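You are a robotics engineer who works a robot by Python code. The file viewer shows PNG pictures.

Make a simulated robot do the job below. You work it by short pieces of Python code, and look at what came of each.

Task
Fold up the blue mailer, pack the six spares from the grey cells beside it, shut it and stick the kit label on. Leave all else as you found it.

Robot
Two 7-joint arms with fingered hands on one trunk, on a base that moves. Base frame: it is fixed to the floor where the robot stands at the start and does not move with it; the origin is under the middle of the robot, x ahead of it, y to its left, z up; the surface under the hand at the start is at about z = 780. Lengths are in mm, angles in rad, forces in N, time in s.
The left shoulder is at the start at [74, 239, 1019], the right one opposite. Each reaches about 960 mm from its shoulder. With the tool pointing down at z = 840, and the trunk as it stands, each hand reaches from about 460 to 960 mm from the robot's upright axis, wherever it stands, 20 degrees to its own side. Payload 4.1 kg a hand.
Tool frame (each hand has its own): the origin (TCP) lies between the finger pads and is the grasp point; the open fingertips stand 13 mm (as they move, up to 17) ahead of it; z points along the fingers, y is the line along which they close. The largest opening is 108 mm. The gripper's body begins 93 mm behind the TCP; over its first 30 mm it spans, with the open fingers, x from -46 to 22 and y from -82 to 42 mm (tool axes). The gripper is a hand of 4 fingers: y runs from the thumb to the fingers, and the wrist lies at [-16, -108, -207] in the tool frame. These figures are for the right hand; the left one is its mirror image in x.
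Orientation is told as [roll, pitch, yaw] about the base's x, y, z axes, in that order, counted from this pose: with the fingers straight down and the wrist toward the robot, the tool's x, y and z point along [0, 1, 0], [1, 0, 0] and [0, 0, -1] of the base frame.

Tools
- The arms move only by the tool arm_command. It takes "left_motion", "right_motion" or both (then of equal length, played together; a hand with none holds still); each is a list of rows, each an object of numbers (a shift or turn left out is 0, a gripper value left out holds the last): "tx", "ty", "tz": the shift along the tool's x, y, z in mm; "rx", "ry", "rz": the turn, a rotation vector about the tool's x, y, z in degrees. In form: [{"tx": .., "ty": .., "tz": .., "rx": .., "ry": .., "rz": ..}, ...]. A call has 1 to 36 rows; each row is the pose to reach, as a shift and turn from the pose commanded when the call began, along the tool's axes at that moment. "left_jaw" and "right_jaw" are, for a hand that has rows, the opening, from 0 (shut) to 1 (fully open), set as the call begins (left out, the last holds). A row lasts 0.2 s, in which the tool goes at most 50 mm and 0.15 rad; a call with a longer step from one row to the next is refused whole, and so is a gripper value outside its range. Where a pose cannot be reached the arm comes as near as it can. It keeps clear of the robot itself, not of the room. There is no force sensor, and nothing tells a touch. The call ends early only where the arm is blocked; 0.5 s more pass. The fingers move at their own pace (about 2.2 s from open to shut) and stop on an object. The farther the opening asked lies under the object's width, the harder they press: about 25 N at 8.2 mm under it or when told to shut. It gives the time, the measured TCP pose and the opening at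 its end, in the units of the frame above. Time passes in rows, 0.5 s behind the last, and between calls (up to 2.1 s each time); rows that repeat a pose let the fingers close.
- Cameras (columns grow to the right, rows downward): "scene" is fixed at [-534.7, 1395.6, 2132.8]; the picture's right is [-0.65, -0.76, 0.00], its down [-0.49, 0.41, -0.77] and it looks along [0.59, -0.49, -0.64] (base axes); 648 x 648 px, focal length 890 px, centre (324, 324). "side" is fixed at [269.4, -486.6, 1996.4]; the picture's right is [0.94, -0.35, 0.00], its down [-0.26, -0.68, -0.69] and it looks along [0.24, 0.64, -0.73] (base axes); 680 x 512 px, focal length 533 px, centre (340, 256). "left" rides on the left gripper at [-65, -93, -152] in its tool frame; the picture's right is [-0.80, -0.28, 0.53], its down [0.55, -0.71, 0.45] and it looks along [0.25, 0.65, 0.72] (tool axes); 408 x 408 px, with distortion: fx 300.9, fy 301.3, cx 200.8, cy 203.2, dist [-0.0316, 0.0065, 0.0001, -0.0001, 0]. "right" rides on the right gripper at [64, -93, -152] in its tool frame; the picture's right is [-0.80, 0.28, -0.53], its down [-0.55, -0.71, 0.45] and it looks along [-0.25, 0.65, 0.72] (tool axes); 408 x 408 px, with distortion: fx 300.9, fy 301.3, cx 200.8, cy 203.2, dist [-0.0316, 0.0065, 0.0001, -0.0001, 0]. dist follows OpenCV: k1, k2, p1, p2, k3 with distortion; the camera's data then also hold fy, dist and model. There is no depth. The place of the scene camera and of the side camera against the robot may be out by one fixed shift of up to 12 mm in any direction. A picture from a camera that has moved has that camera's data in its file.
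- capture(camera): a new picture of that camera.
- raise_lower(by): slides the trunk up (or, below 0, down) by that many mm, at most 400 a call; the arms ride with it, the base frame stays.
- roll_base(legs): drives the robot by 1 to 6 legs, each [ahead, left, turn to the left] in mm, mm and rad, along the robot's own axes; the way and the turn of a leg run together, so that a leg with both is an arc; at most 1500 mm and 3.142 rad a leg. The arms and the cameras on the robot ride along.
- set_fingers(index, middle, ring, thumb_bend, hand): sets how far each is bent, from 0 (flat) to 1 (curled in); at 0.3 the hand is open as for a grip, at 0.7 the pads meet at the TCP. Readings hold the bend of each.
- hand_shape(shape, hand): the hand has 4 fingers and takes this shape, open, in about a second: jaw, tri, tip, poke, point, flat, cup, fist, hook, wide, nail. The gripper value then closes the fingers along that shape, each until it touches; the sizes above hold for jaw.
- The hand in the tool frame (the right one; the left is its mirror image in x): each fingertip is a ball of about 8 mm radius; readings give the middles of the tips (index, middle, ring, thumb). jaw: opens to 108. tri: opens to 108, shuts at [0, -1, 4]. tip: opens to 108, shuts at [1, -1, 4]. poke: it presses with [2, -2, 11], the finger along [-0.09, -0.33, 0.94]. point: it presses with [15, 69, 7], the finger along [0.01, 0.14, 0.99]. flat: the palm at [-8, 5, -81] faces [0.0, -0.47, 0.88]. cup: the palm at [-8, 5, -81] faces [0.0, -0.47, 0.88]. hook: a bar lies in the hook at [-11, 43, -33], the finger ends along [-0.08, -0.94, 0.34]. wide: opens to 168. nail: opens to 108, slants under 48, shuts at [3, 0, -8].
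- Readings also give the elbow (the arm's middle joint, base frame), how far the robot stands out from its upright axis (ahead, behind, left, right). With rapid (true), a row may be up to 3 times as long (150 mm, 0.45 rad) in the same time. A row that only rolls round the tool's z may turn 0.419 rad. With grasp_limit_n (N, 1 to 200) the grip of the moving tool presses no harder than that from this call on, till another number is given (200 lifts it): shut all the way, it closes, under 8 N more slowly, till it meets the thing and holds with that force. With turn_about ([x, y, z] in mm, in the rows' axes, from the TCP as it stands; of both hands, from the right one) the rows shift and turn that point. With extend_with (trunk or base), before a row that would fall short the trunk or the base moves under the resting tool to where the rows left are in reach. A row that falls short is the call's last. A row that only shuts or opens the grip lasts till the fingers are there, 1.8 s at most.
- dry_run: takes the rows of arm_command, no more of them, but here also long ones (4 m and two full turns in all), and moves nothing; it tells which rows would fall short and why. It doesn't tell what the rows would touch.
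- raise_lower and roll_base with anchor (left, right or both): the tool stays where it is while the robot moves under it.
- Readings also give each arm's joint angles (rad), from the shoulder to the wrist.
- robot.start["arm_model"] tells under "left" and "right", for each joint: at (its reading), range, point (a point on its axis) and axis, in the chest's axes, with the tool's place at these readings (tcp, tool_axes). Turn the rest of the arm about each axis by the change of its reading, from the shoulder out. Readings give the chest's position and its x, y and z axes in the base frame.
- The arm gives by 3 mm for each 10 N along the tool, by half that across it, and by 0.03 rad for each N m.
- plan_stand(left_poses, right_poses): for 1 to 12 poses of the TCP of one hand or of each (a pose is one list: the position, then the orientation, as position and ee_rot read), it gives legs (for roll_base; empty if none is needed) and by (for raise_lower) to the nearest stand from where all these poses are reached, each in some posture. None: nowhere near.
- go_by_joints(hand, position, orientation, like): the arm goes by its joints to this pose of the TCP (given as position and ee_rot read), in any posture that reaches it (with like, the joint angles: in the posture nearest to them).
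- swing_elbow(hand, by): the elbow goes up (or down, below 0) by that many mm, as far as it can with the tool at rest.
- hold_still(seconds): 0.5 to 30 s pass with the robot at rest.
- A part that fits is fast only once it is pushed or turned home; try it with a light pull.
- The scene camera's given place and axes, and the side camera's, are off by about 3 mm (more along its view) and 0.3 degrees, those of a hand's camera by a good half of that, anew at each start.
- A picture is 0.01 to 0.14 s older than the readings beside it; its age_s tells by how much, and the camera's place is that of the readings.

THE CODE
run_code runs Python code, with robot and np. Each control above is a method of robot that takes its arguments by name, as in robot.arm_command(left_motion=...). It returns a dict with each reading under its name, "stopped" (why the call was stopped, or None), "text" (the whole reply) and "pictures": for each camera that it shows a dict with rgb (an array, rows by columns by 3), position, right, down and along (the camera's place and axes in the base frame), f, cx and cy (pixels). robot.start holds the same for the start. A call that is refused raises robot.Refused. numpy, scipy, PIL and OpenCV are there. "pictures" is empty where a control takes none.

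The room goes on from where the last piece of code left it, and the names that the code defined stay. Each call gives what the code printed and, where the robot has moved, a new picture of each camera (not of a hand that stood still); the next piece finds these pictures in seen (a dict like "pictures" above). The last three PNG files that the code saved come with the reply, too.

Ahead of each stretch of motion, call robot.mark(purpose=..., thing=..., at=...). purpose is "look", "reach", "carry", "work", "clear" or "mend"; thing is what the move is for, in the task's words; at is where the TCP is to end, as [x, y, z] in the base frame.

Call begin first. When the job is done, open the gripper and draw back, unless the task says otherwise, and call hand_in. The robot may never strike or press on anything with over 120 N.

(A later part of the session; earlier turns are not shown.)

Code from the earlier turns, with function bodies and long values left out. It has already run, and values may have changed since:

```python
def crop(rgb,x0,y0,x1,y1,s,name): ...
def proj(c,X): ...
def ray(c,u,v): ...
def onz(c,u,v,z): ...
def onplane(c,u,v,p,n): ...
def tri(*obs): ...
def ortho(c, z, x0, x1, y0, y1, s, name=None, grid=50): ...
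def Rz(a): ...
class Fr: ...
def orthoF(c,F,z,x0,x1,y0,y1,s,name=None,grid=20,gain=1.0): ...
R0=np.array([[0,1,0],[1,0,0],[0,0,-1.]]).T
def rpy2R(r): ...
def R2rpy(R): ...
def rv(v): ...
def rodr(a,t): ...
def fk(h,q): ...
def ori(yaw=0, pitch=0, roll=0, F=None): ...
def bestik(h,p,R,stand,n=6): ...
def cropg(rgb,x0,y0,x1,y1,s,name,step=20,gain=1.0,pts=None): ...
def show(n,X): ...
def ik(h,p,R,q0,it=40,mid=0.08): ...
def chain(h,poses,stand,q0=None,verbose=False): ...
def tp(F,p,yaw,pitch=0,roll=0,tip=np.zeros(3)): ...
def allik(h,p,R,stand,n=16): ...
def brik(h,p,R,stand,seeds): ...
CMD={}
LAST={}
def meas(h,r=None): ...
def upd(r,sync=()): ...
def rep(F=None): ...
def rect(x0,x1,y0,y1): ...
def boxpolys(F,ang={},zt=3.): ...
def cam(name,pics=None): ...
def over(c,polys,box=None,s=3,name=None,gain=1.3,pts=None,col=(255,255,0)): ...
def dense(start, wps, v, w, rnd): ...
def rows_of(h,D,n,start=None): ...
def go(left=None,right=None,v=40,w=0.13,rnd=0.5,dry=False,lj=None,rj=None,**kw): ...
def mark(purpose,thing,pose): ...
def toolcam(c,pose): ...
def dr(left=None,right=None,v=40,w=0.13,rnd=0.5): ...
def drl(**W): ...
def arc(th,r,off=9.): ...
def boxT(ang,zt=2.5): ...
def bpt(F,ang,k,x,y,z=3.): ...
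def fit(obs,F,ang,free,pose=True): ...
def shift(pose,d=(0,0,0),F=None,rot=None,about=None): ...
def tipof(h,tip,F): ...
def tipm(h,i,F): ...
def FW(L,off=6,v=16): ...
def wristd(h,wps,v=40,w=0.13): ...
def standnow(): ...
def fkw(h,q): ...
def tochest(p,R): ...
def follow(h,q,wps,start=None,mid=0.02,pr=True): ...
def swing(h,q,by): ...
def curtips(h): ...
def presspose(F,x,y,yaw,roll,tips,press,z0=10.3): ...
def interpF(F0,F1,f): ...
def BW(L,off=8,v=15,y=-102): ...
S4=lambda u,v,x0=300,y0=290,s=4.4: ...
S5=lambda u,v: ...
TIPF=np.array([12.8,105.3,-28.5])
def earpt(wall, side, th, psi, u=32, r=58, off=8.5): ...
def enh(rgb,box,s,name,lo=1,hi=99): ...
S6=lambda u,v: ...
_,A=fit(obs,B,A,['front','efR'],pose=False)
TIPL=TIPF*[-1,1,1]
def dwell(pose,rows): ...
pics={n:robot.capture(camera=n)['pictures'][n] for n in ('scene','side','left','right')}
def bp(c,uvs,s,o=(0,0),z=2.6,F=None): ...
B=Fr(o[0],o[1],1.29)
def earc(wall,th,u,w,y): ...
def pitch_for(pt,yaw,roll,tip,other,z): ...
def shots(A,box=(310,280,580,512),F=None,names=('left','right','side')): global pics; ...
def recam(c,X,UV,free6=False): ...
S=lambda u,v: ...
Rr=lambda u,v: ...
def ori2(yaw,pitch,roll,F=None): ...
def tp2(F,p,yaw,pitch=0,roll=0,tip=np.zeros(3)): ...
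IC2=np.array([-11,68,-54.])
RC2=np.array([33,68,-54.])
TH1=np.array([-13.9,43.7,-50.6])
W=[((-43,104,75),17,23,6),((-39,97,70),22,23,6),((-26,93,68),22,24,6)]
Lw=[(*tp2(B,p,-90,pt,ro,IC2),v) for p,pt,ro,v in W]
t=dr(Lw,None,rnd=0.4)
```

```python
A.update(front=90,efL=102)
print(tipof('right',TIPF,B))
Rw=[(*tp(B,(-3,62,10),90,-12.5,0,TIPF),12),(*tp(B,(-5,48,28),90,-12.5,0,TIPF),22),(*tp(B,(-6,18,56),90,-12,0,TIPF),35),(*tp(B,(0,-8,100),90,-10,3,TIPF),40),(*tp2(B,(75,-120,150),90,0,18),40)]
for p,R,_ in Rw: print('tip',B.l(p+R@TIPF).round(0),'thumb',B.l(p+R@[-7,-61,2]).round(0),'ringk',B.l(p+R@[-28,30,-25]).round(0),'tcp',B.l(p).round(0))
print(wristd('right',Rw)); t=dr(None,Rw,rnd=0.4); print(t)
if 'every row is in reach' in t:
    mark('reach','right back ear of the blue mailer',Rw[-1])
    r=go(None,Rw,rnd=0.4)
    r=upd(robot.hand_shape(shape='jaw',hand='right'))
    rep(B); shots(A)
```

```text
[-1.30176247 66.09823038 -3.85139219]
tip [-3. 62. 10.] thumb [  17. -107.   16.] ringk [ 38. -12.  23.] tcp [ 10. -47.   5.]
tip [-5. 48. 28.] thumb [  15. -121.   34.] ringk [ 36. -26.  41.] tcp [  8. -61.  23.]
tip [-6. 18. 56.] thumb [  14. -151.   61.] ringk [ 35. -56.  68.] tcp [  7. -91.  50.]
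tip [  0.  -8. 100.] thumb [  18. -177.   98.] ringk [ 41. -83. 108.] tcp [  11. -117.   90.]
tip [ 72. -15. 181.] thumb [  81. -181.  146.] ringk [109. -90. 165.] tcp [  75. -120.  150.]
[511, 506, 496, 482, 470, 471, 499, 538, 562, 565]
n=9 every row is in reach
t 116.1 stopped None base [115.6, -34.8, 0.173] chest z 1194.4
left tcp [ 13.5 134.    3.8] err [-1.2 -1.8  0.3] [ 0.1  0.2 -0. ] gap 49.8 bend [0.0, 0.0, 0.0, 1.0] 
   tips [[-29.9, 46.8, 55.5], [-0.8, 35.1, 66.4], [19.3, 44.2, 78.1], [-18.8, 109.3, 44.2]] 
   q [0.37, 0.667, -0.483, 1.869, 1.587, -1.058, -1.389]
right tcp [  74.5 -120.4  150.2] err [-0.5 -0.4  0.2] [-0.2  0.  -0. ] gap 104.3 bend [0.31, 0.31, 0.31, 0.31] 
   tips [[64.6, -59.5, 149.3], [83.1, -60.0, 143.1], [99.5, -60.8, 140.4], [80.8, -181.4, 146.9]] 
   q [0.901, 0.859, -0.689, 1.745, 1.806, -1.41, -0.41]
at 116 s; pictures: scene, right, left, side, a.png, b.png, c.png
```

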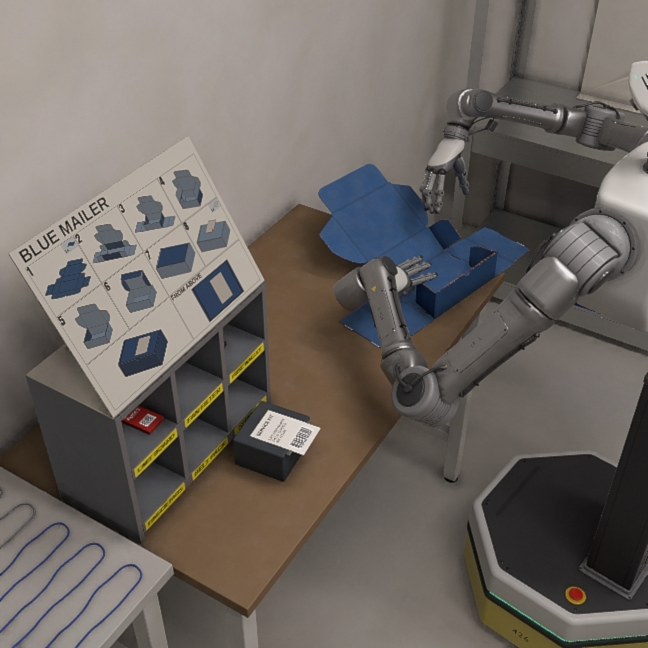

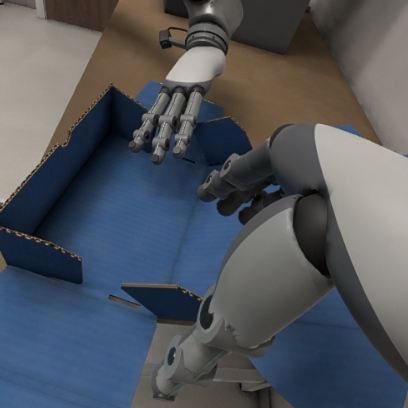

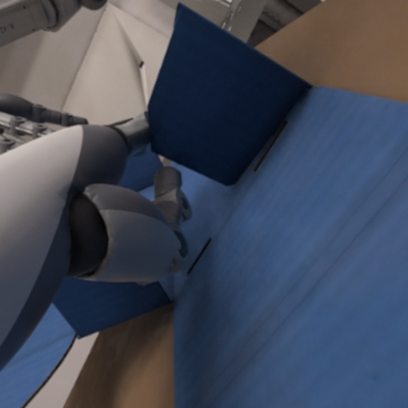

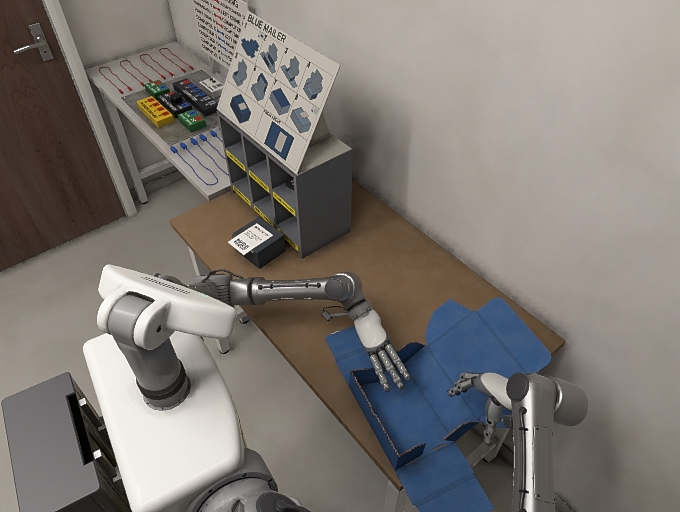

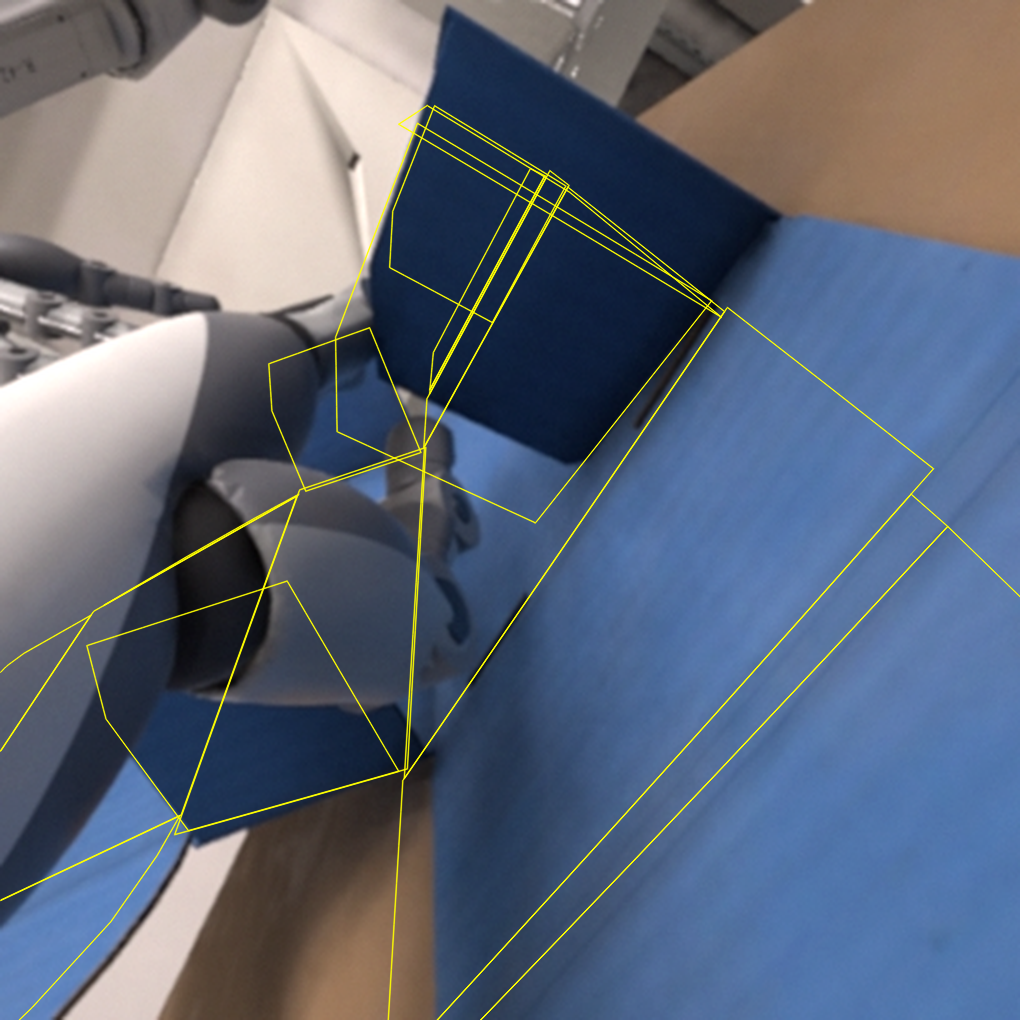

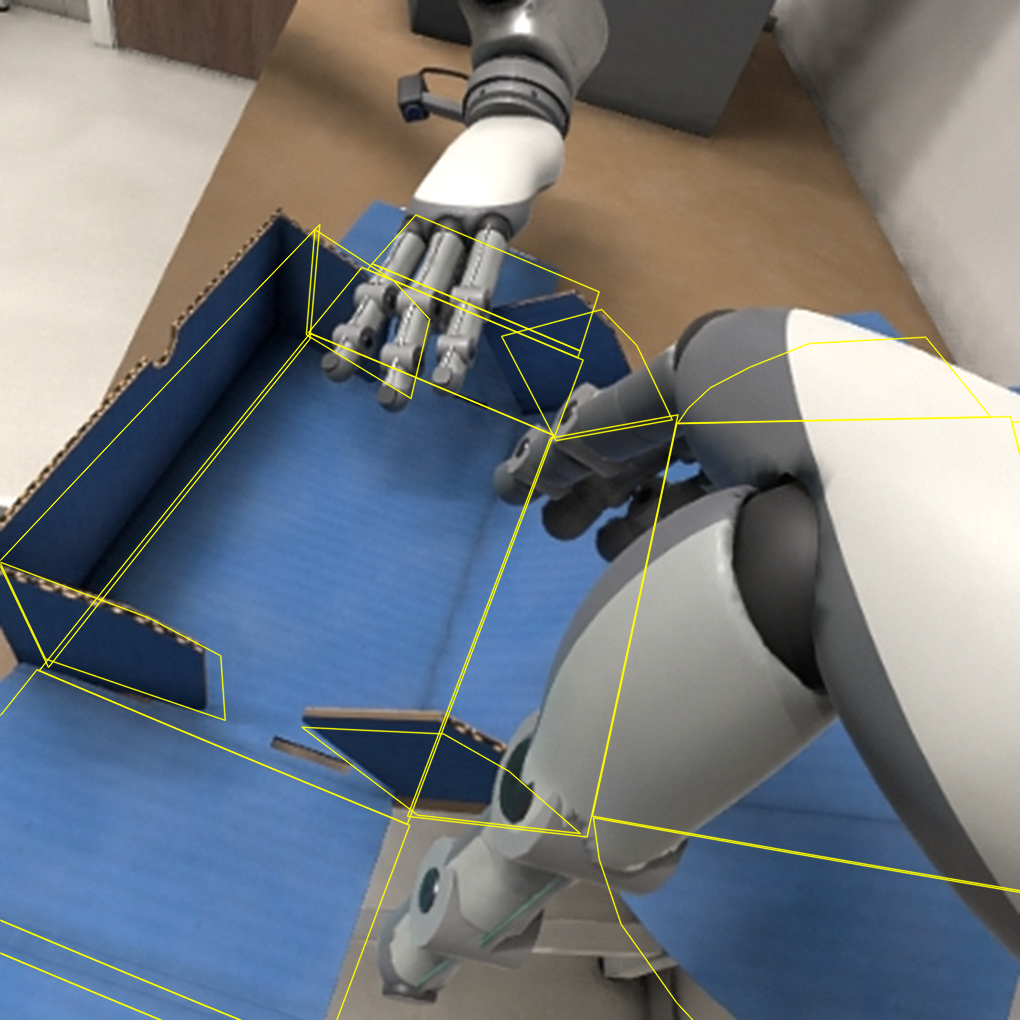

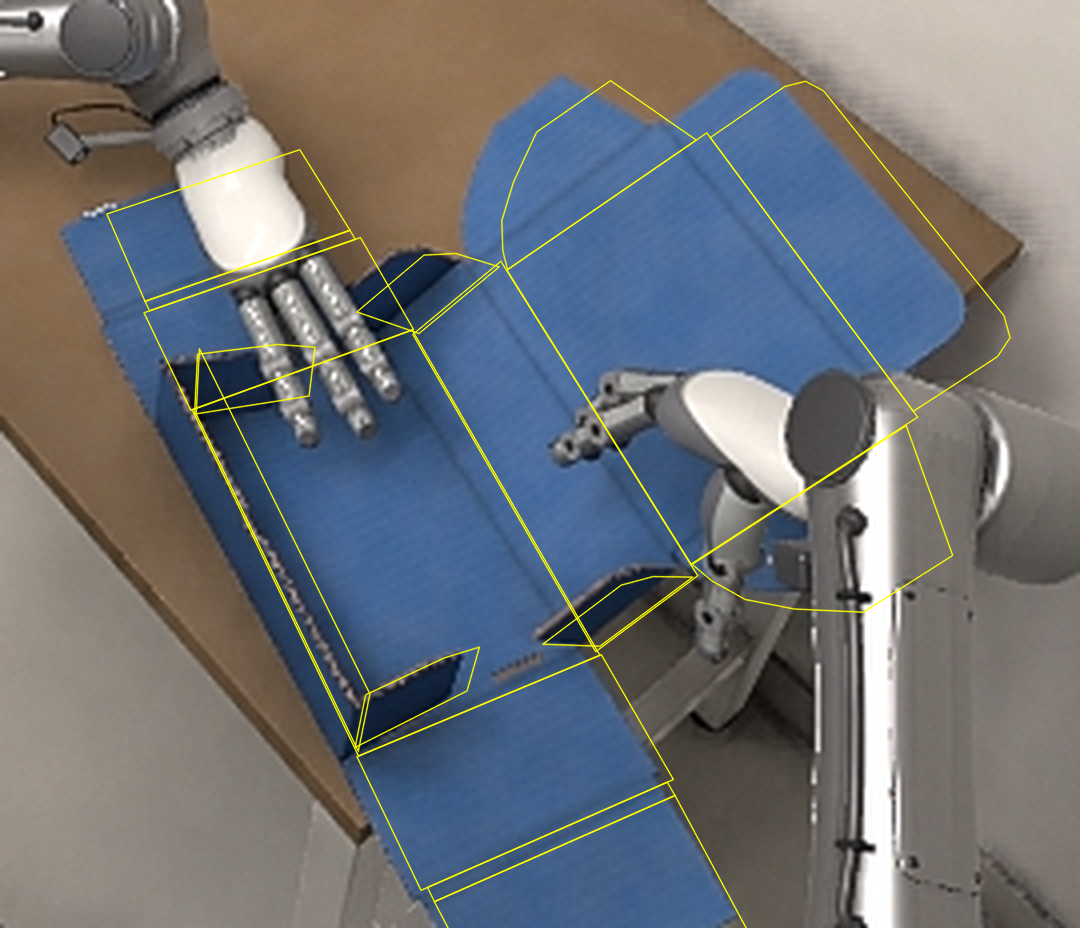

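```python
cl=cam('left',pics);cr=cam('right',pics);cs=cam('side',pics)
S4=lambda u,v:(310+u/4,280+v/4); H=lambda u,v:(u/2.5,v/2.5)
obs=[(cs,'inL',(-73.5,281),S4(61,229)),(cs,'outL',(-80,198),S4(103,326)),(cs,'floor',(26,-113),S4(493,677)),(cs,'floor',(58,-113),S4(542,658)),(cs,'outR',(80,-198),S4(666,775)),
(cr,'floor',(26,-113),H(272,743)),(cr,'outR',(80,-119.5),H(392,812)),(cr,'outR',(-80,-119.5),H(22,664)),
(cr,'front',(-157,116.5,1.3),H(280,211)),(cs,'front',(-157,116.5,1.3),S4(163,362)),(cs,'front',(-157,-116.5,1.3),S4(355,703)),
(cr,'efR',(-141,-191.5,1.3),H(205,652)),(cr,'efR',(-82.5,-190,1.3),H(206,709)),
(cr,'ebR',(141,-191.5,1.3),H(442,716)),(cr,'ebR',(82.5,-190,1.3),H(304,716)),(cs,'ebR',(82.5,-190,1.3),S4(536,634)),(cs,'ebR',(141,-191.5,1.3),S4(612,571)),
(cr,'ebL',(141,191.5,1.3),H(574,292)),(cr,'ebL',(82.5,190,1.3),H(497,309)),(cs,'lid',(312,109),S4(652,125)),(cs,'flL',(282,178.5),S4(563,75))]
B1,A1=fit(obs,B,A,['front','efR','back','ebR','ebL','lid'])
cl2=cl
P=boxpolys(B1,A1)
over(cl,P,None,2.5,'a.png');over(cr,P,(80,40,260,220),6,'b.png');over(cs,P,(310,280,580,512),4,'c.png');
print(LAST['r']['left_fingertips']); rep(B1); print(tipof('left',IC2,B1),tipof('left',RC2,B1))
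```

```text
Fr(625.1,32.1,4.60,780.0) {'front': 92.4, 'efL': 102.0, 'efR': 94.7, 'back': 37.0, 'flR': -18.0, 'lid': -2.1, 'ebR': 86.7, 'flL': 0.0, 'ebL': 88.3, 'tuck': 0.0} res [1.3, 0.9, 1.6, 1.3, 1.5, 0.4, 0.5, -1.0, -2.6, -1.6, 0.3, -1.1, 0.7, -5.0, -4.2, 0.6, -0.2, -0.1, 2.3, 0.4, 1.3, -0.2, -0.5, -1.5, -2.0, 0.4, 2.6, -0.4, -1.6, -1.8, -0.1, 1.3, 1.0, 1.5, 2.7, -2.1, -8.6, 1.3, 3.4, -1.6, -0.0, -0.5]
[[-18.9, 105.1, -27.5], [12.2, 115.3, -21.5], [35.3, 107.8, -27.3], [-13.3, 41.6, -37.1]]
t 116.1 stopped None base [115.6, -34.8, 0.173] chest z 1194.4
left tcp [ 37.2 130.1   3.8] err [-1.3 -1.7  0.3] [ 0.1  0.2 -0. ] gap 49.8 bend [0.0, 0.0, 0.0, 1.0] 
   tips [[-11.2, 45.5, 55.5], [17.2, 32.1, 66.4], [37.8, 40.1, 78.1], [3.5, 107.3, 44.2]] 
   q [0.37, 0.667, -0.483, 1.869, 1.587, -1.058, -1.389]
right tcp [  83.4 -127.5  150.2] err [-0.5 -0.4  0.2] [-0.2  0.1 -0. ] gap 104.3 bend [0.31, 0.31, 0.31, 0.31] 
   tips [[77.1, -66.1, 149.3], [95.5, -67.7, 143.1], [111.8, -69.4, 140.4], [86.2, -188.8, 146.9]] 
   q [0.901, 0.859, -0.689, 1.745, 1.806, -1.41, -0.41]
[-4.62241834 91.3911579  68.        ] [35.50655593 89.07084517 85.8964123 ]
at 116 s; pictures: a.png, b.png, c.png
```

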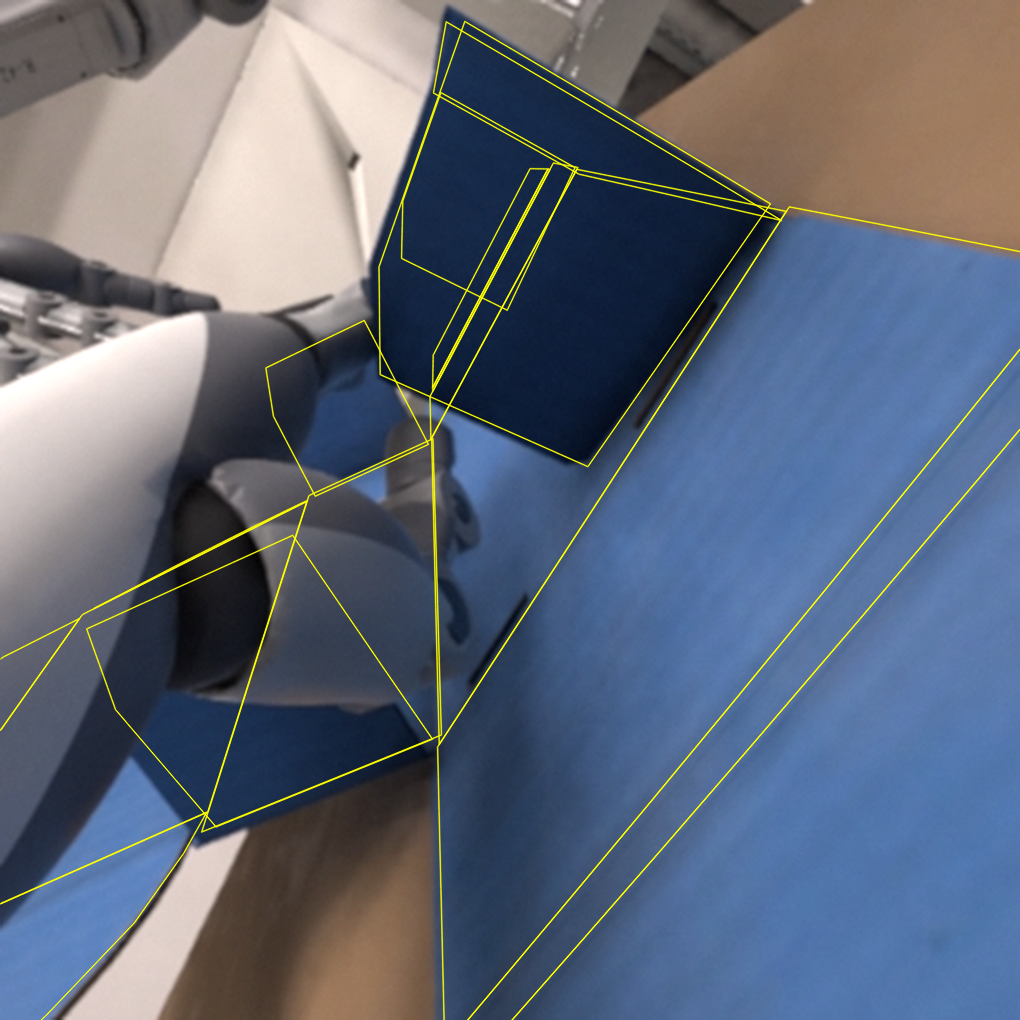

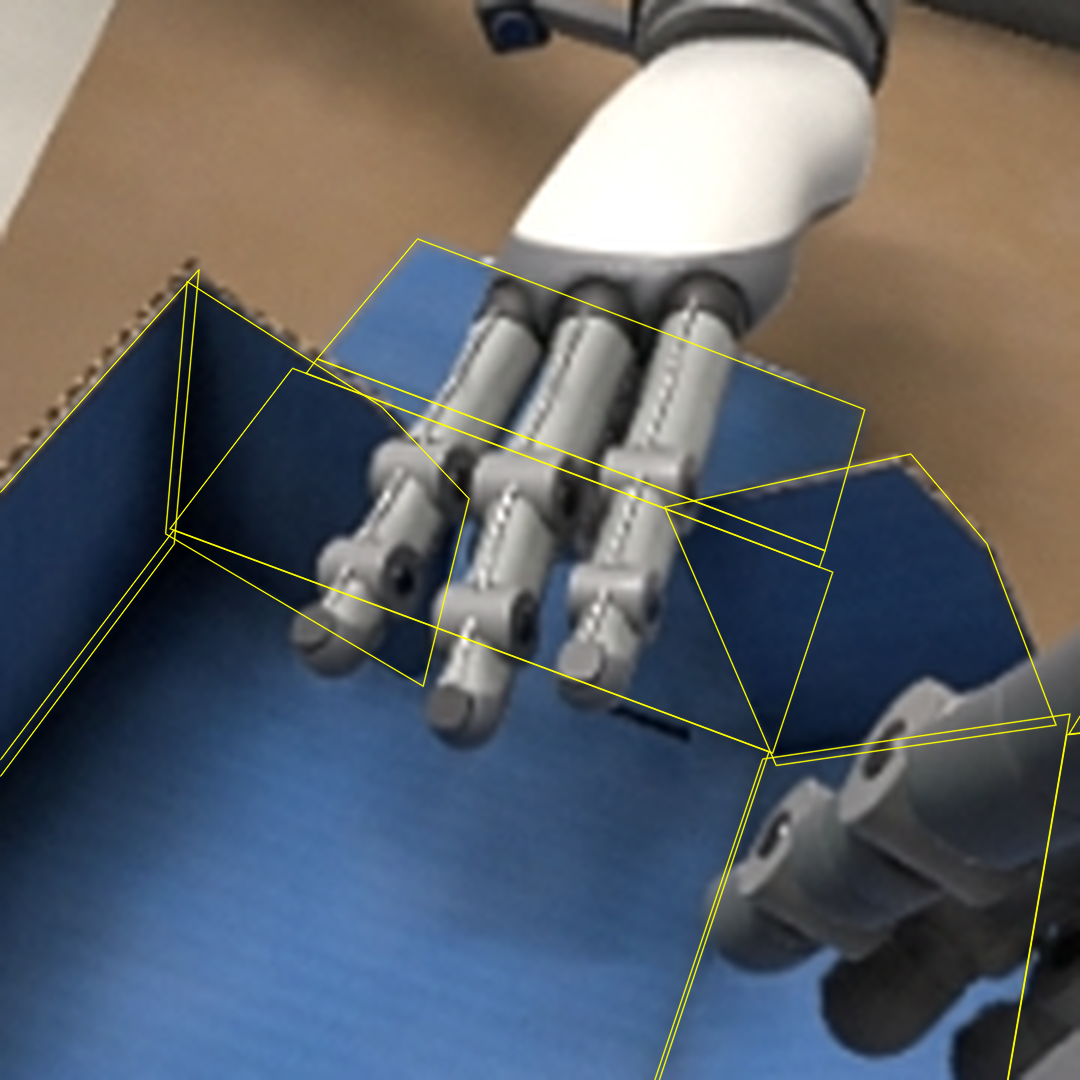

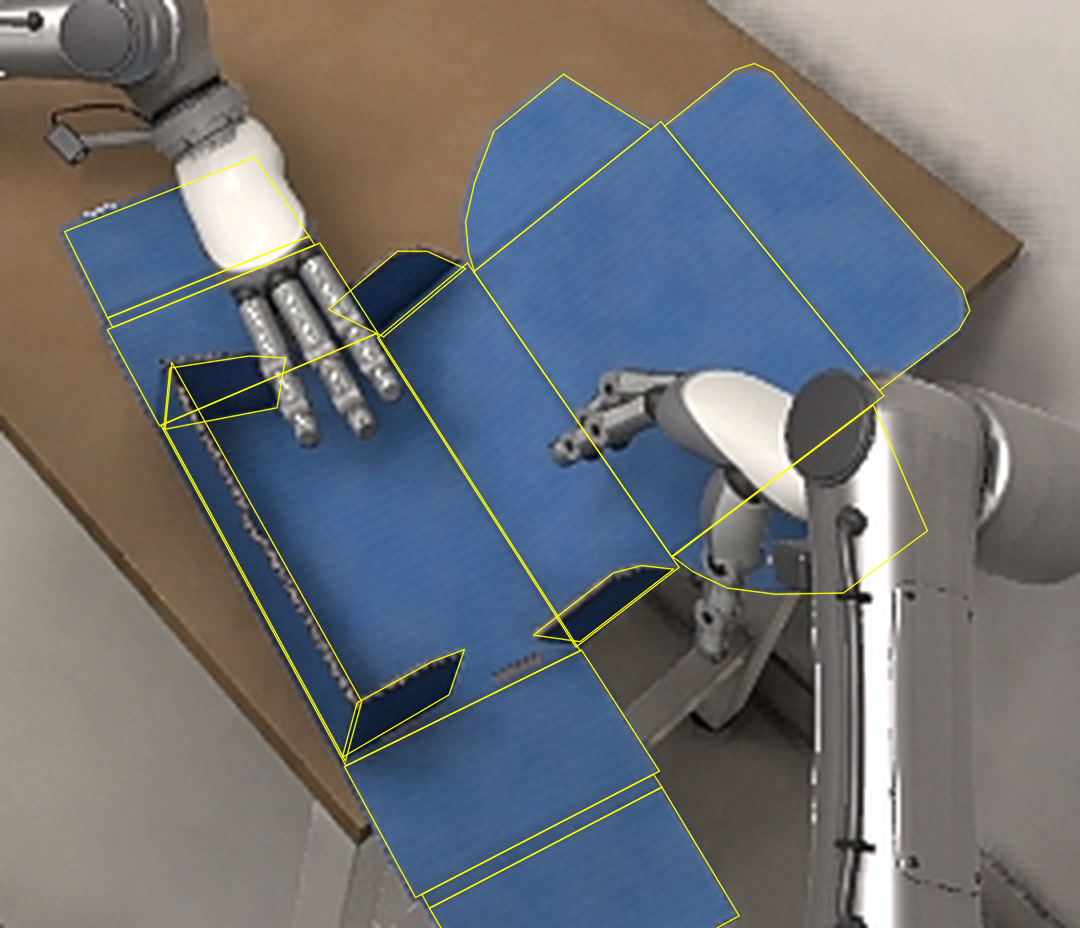

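```python
B=B1; A=dict(A1,front=90)
g=tp2(B,(-37,-113.5,21),93,0,0)
Rw=[(*tp2(B,(20,-116,135),92,0,8),42),(*tp2(B,(-37,-113.5,100),93,0,0),40),(*g,28)]
print(wristd('right',Rw)); t=dr(None,Rw,rnd=0.4); print(t)
if 'every row is in reach' in t:
    mark('reach','right front ear of the blue mailer',g)
    r=go(None,Rw,rnd=0.4,rj=0.36)
    rep(B); shots(A)
```

```text
[558, 526, 477, 434, 411, 417, 428, 436, 437]
n=9 every row is in reach
t 118.7 stopped None base [115.5, -34.8, 0.173] chest z 1193.1
left tcp [ 37.9 131.1   3. ] err [-0.7 -0.7 -0.5] [ 0.2 -0.1 -0. ] gap 48.2 bend [0.0, 0.0, 0.0, 1.0] 
   tips [[-3.5, 46.2, 55.7], [17.5, 33.1, 65.3], [38.1, 41.0, 77.1], [4.0, 108.2, 43.1]] 
   q [0.37, 0.667, -0.485, 1.869, 1.583, -1.058, -1.391]
right tcp [ -36.8 -112.9   22.7] err [0.2 0.6 1.7] [-0.   0.2  0. ] gap 39.6 bend [0.56, 0.55, 0.56, 0.55] 
   tips [[-47.5, -86.4, 18.9], [-29.0, -85.6, 18.4], [-11.3, -83.5, 22.6], [-34.0, -139.7, 20.0]] 
   q [0.522, 0.902, -0.826, 2.224, 1.241, -1.122, -0.394]
at 119 s; pictures: scene, right, left, side, a.png, b.png, c.png
```

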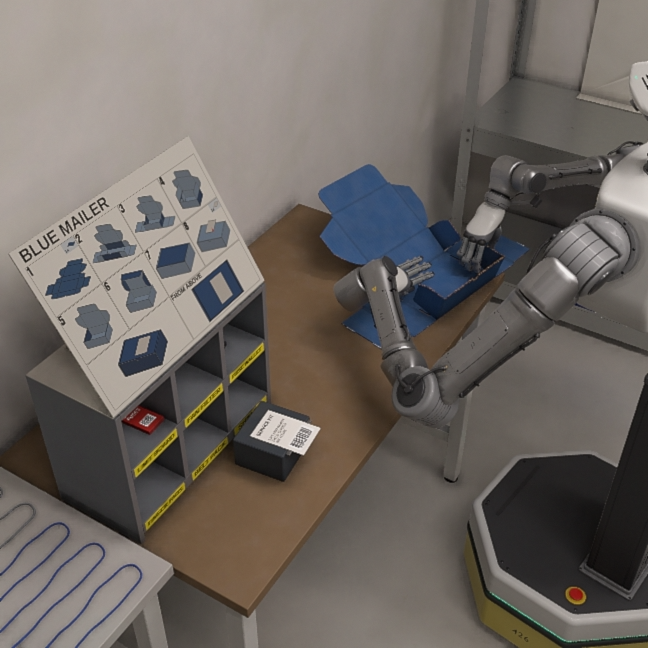

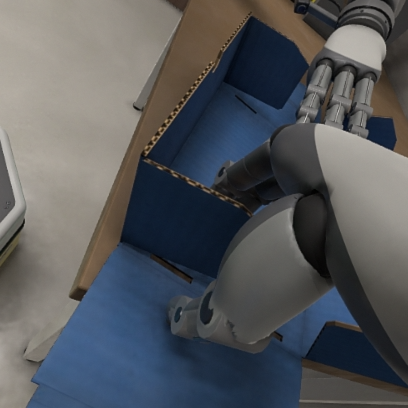

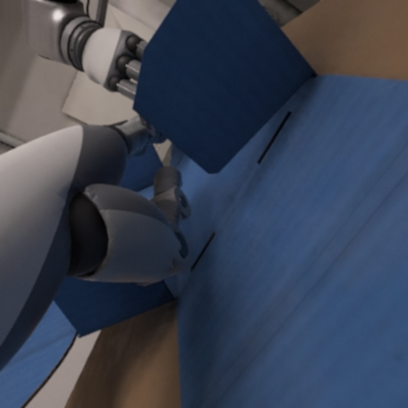

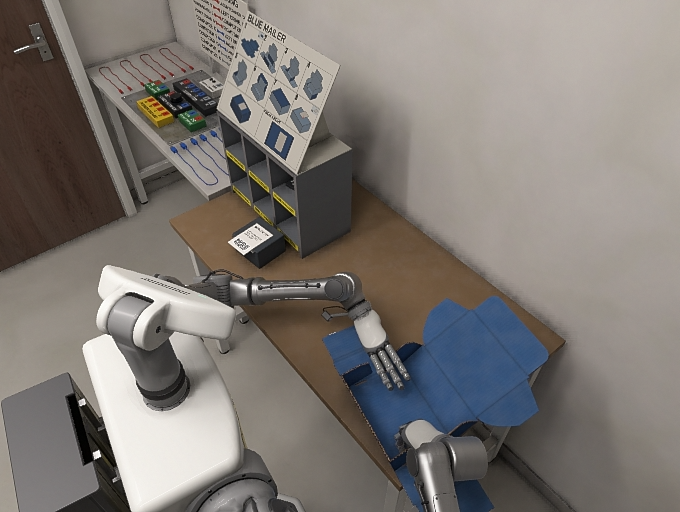

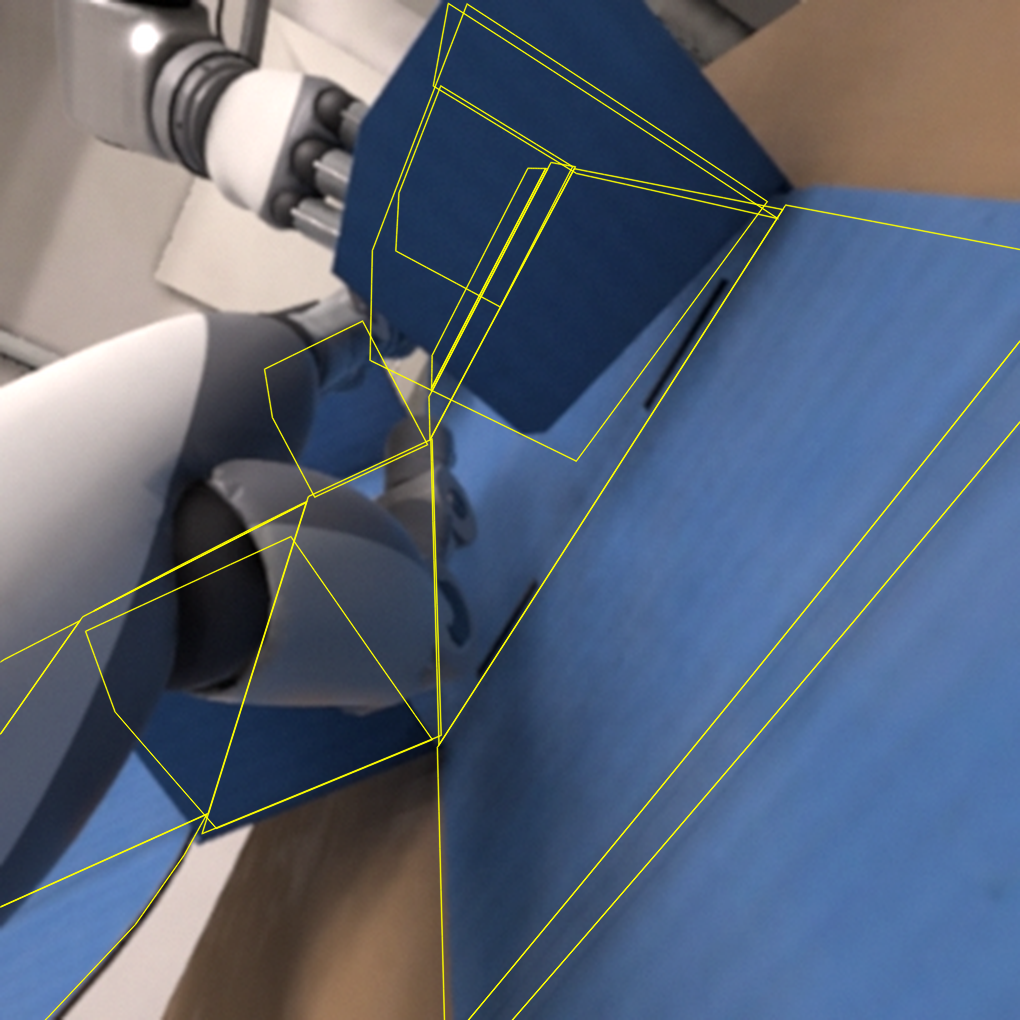

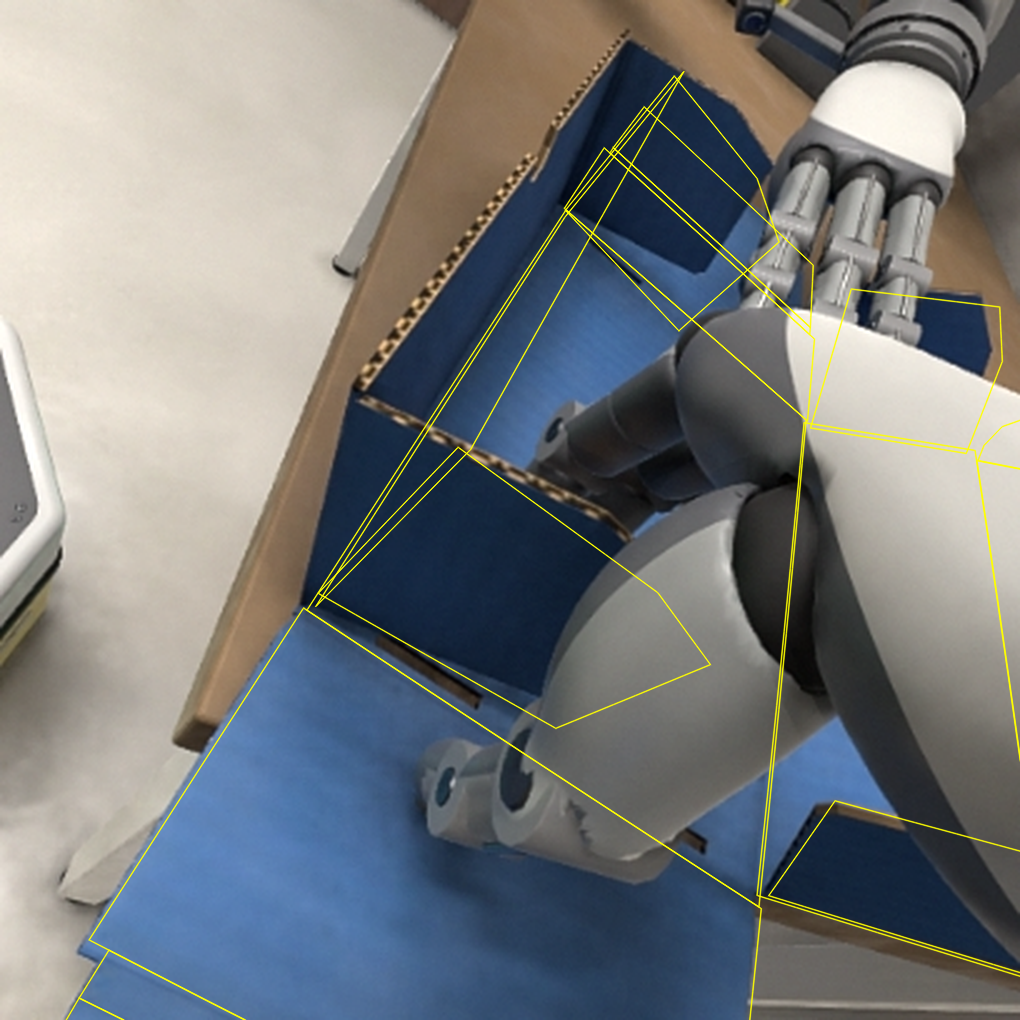

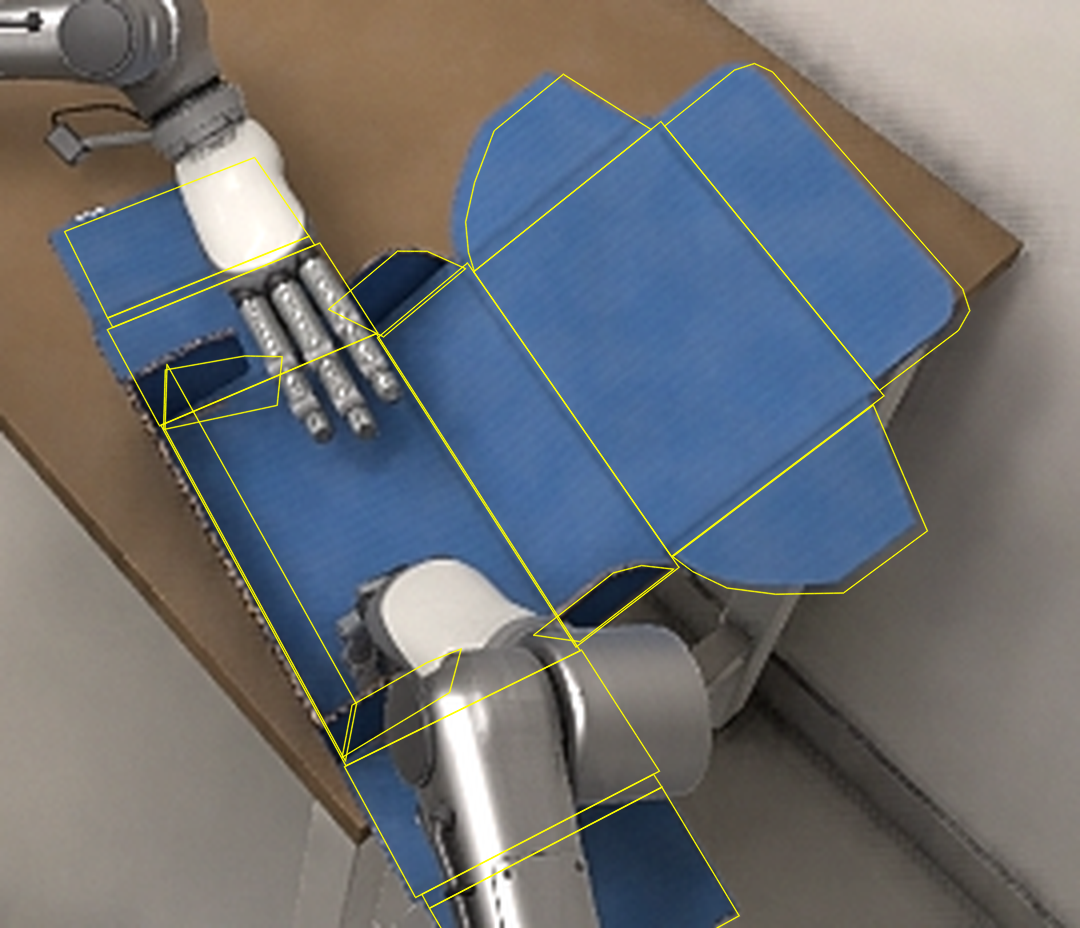

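```python
cl=cam('left',pics);cr=cam('right',pics);cs=cam('side',pics)
obs=[(cs,'inL',(-73.5,281),S4(49,235)),(cs,'outL',(-80,198),S4(93,331)),
(cr,'floor',(58,-113),H(706,847)),(cr,'floor',(-26,-113),H(480,703)),(cr,'floor',(-58,-113),H(378,638)),(cr,'outR',(-80,-198),H(77,950)),(cr,'floor',(-26,113),H(640,281)),
(cr,'front',(-157,116.5,1.3),H(625,33)),(cr,'front',(-157,-116.5,1.3),H(358,388)),(cs,'front',(-157,-116.5,1.3),S4(315,720)),
(cr,'efR',(-151,-167,1.3),H(587,508)),(cr,'efL',(-82.5,190,1.3),H(703,272)),(cs,'efL',(-141,191.5,1.3),S4(230,333)),
(cr,'ebL',(141,191.5,1.3),H(981,294)),(cr,'ebR',(154,-116.5,1.3),H(834,803)),(cs,'lid',(312,109),S4(642,121)),(cs,'flL',(282,178.5),S4(550,72))]
B1,A1=fit(obs[:-3]+obs[-2:],B,dict(A,front=72,efL=92),['front','efR','efL','back','lid'])
P=boxpolys(B1,A1)
over(cl,P,None,2.5,'a.png');over(cr,P,None,2.5,'b.png');over(cs,P,(310,280,580,512),4,'c.png');
```

```text
Fr(621.2,31.3,5.64,780.0) {'front': 75.6, 'efL': 87.7, 'efR': 97.5, 'back': 38.5, 'flR': -18.0, 'lid': -3.3, 'ebR': 86.7, 'flL': 0.0, 'ebL': 88.3, 'tuck': 0.0} res [1.7, 1.2, 1.9, 1.9, 0.1, -0.2, -0.7, -0.9, 0.1, -0.6, 0.7, -0.1, -0.5, 1.0, -0.0, -1.8, -1.7, -1.0, 2.1, 2.6, 5.7, 0.2, -1.8, -0.3, 2.7, -1.0, 1.8, -1.6, 2.0, -1.2, -0.5, 0.0]
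at 119 s; pictures: a.png, b.png, c.png
```

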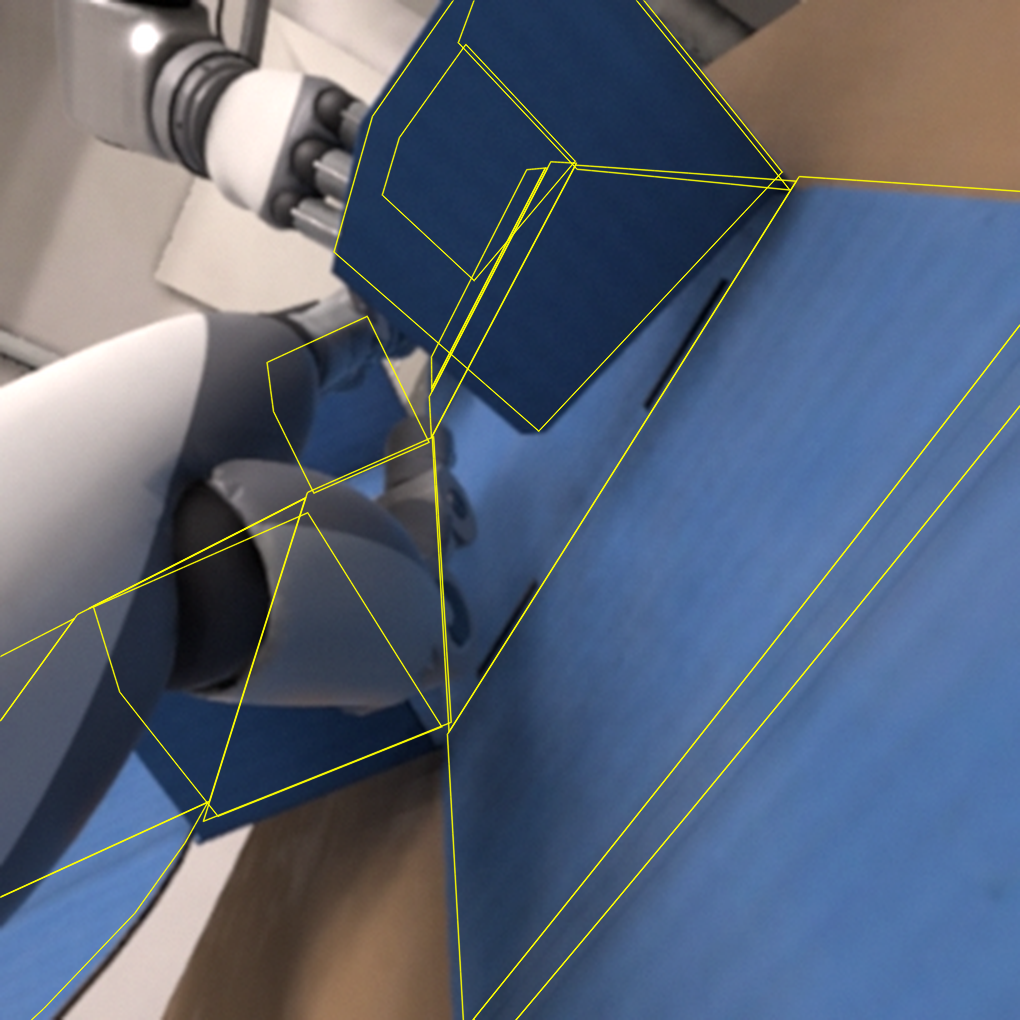

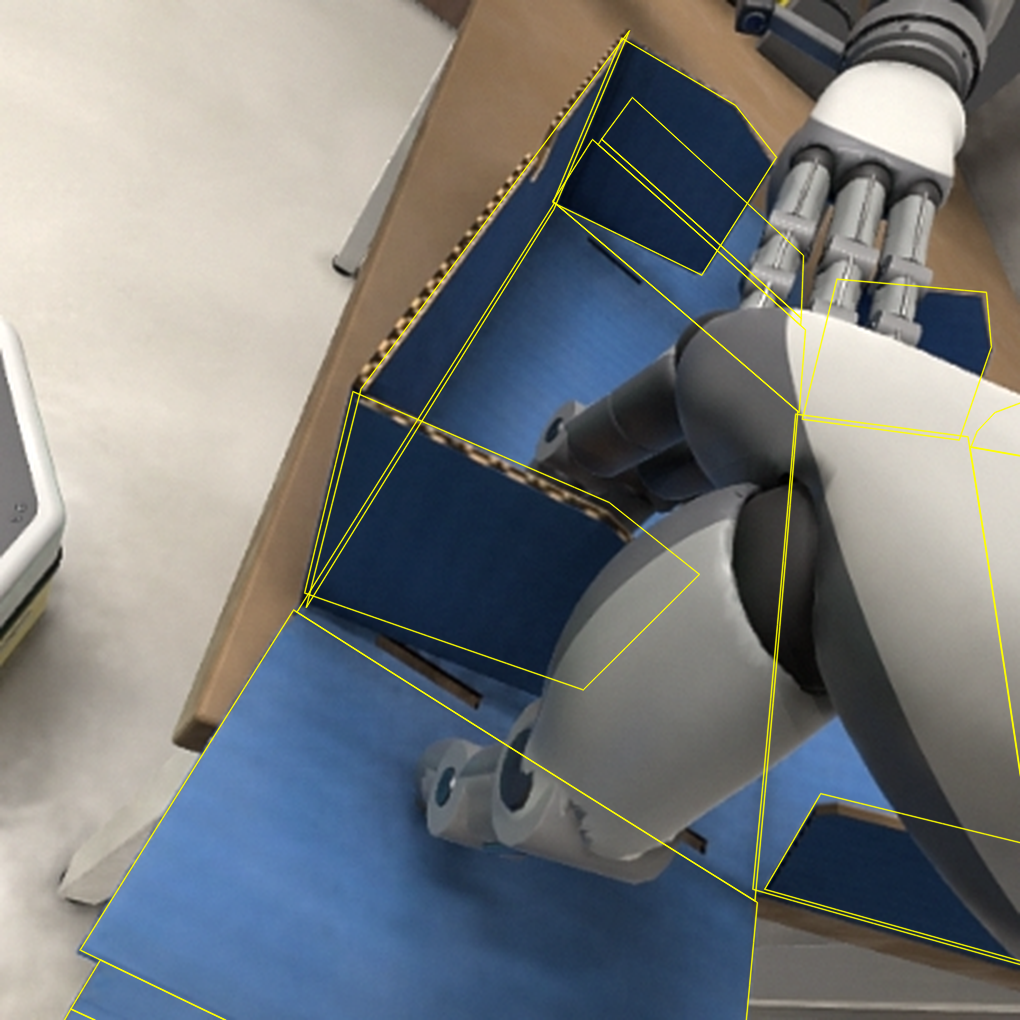

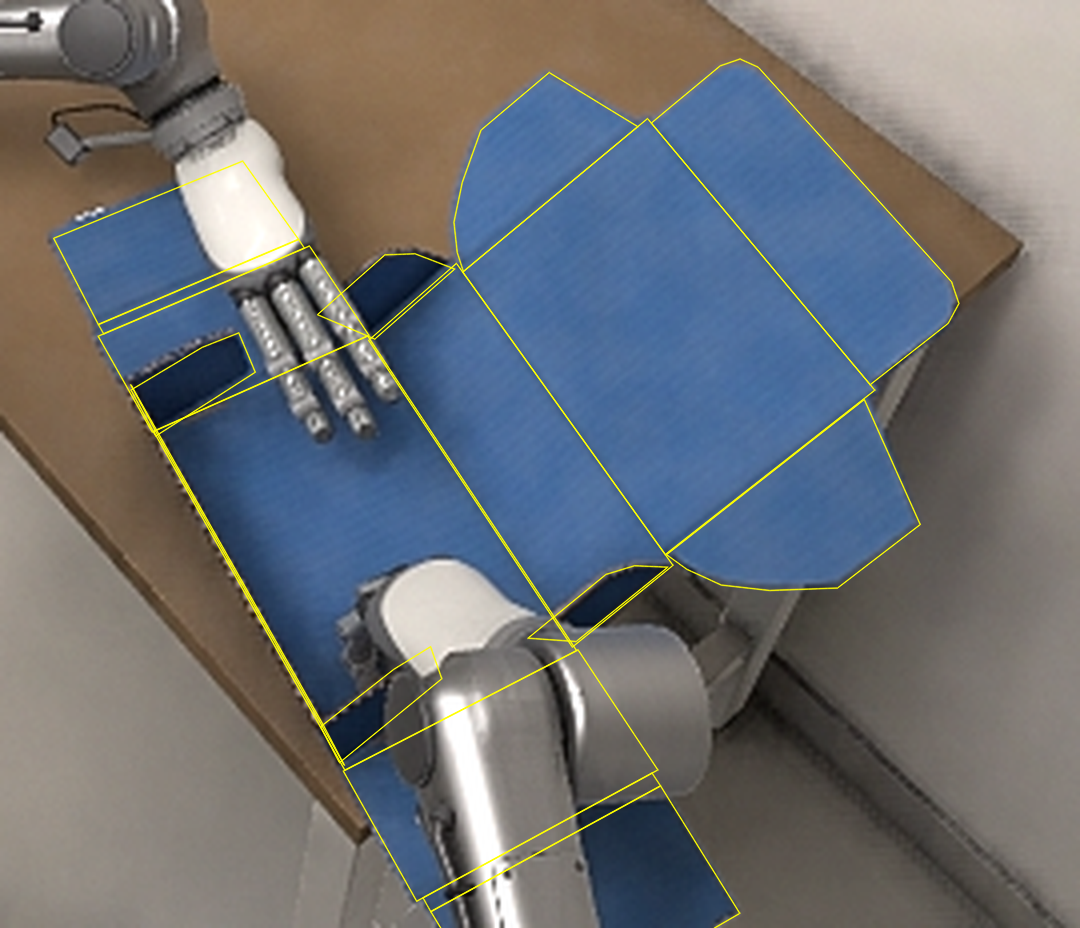

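```python
B=B1; A=A1
th0=38.5
gL=tp2(B,earc(1,th0,24,54,117.5),-90,0,-28)
pre=(gL[0]-gL[1][:,2]*78,gL[1])
Lw=[(*shift(CMD['left'],(0,0,45),B),28),(*tp2(B,(55,125,105),-90,10,0),35),(*pre,35)]
Rp=tp2(B,(-33,-108,10.5),92,-2,0)
Rw=[(*Rp,5),dwell(Rp,6)]
for p,R,_ in Lw: print('tcp',B.l(p).round(0),'ringtip',B.l(p+R@[35,108,-27]).round(0),'thumb',B.l(p+R@[0,10,-30]).round(0))
print(B.l(Rp[0]+np.array(LAST['r']['right_fingertips'])@Rp[1].T).round(1))
print(wristd('left',Lw+[gL])); t=dr(Lw,Rw,rnd=0.4); print(t); print(dr(Lw+[gL],None,rnd=0.4))
```

```text
tcp [ 45. 131.  48.] ringtip [ 43.  41. 123.] thumb [ 32. 134.  77.]
tcp [ 55. 125. 105.] ringtip [ 90.  23. 150.] thumb [ 55. 120. 136.]
tcp [101. 117. 127.] ringtip [144.   9. 135.] thumb [115. 108. 154.]
[[ -43.2  -81.5    5.8]
 [ -24.6  -81.1    5.3]
 [  -7.   -79.1    9.5]
 [ -30.7 -134.9    8.7]]
[538, 530, 520, 518, 522, 530, 549, 579, 613, 646, 664, 657, 651, 651]
n=12 every row is in reach
n=14 every row is in reach
at 119 s; pictures: scene, side
```

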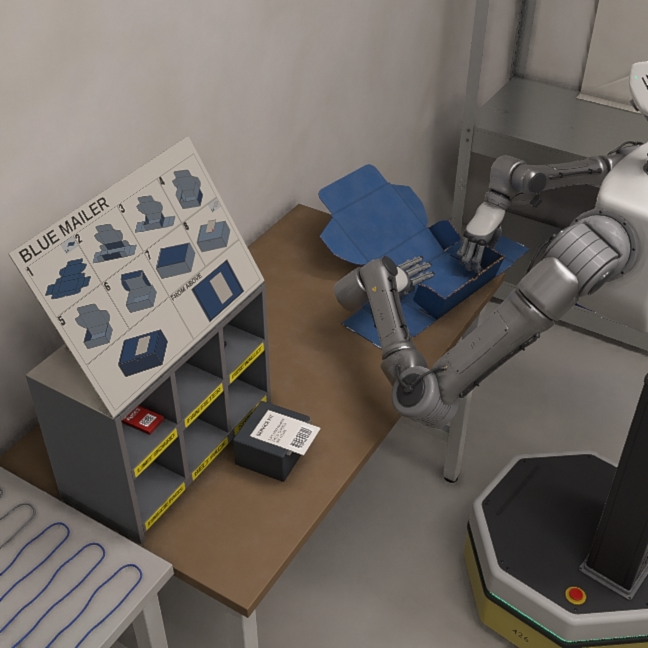

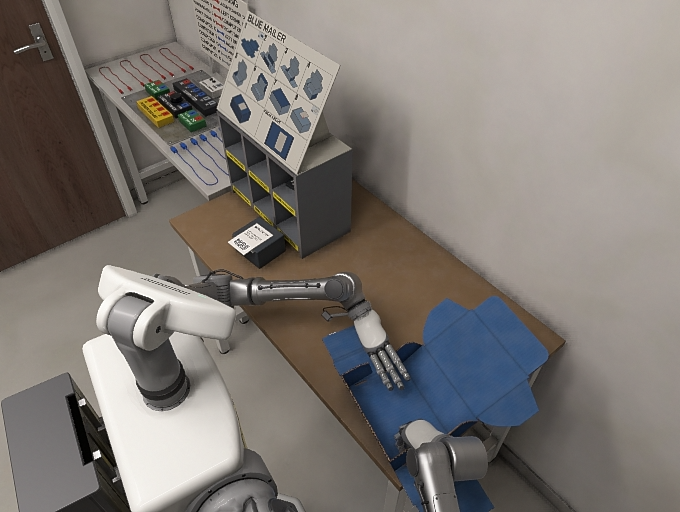

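```python
Rp=tp2(B,(-33,-103,9),92,-1.5,0)
Rw=[(*tp2(B,(-33,-103,19),92,-1.5,0),6),(*Rp,4),dwell(Rp,5)]
mark('mend','left back ear of the blue mailer',gL)
r=go(Lw,Rw,rnd=0.4)
r=upd(robot.hand_shape(shape='jaw',hand='left'))
rep(B); shots(A)
```

```text
t 123.2 stopped None base [115.6, -34.8, 0.173] chest z 1194.5
left tcp [ 99.8 116.1 125.1] err [-1.  -1.4 -2.3] [-0.1 -0.2  0.1] gap 104.4 bend [0.31, 0.28, 0.27, 0.31] 
   tips [[91.8, 54.3, 126.5], [106.7, 50.8, 117.1], [124.7, 49.2, 112.5], [103.7, 172.7, 117.9]] 
   q [1.042, 0.531, -0.686, 1.269, 1.819, -1.696, -0.623]
right tcp [ -33.  -101.9   15.3] err [0.  1.1 6.3] [1.  0.  0.2] gap 40.3 bend [0.56, 0.56, 0.56, 0.55] 
   tips [[-42.1, -74.9, 11.2], [-24.7, -74.8, 10.8], [-7.1, -72.9, 15.0], [-30.3, -129.2, 12.9]] 
   q [0.538, 0.867, -0.852, 2.203, 1.208, -1.131, -0.384]
at 123 s; pictures: scene, right, left, side, a.png, b.png, c.png
```

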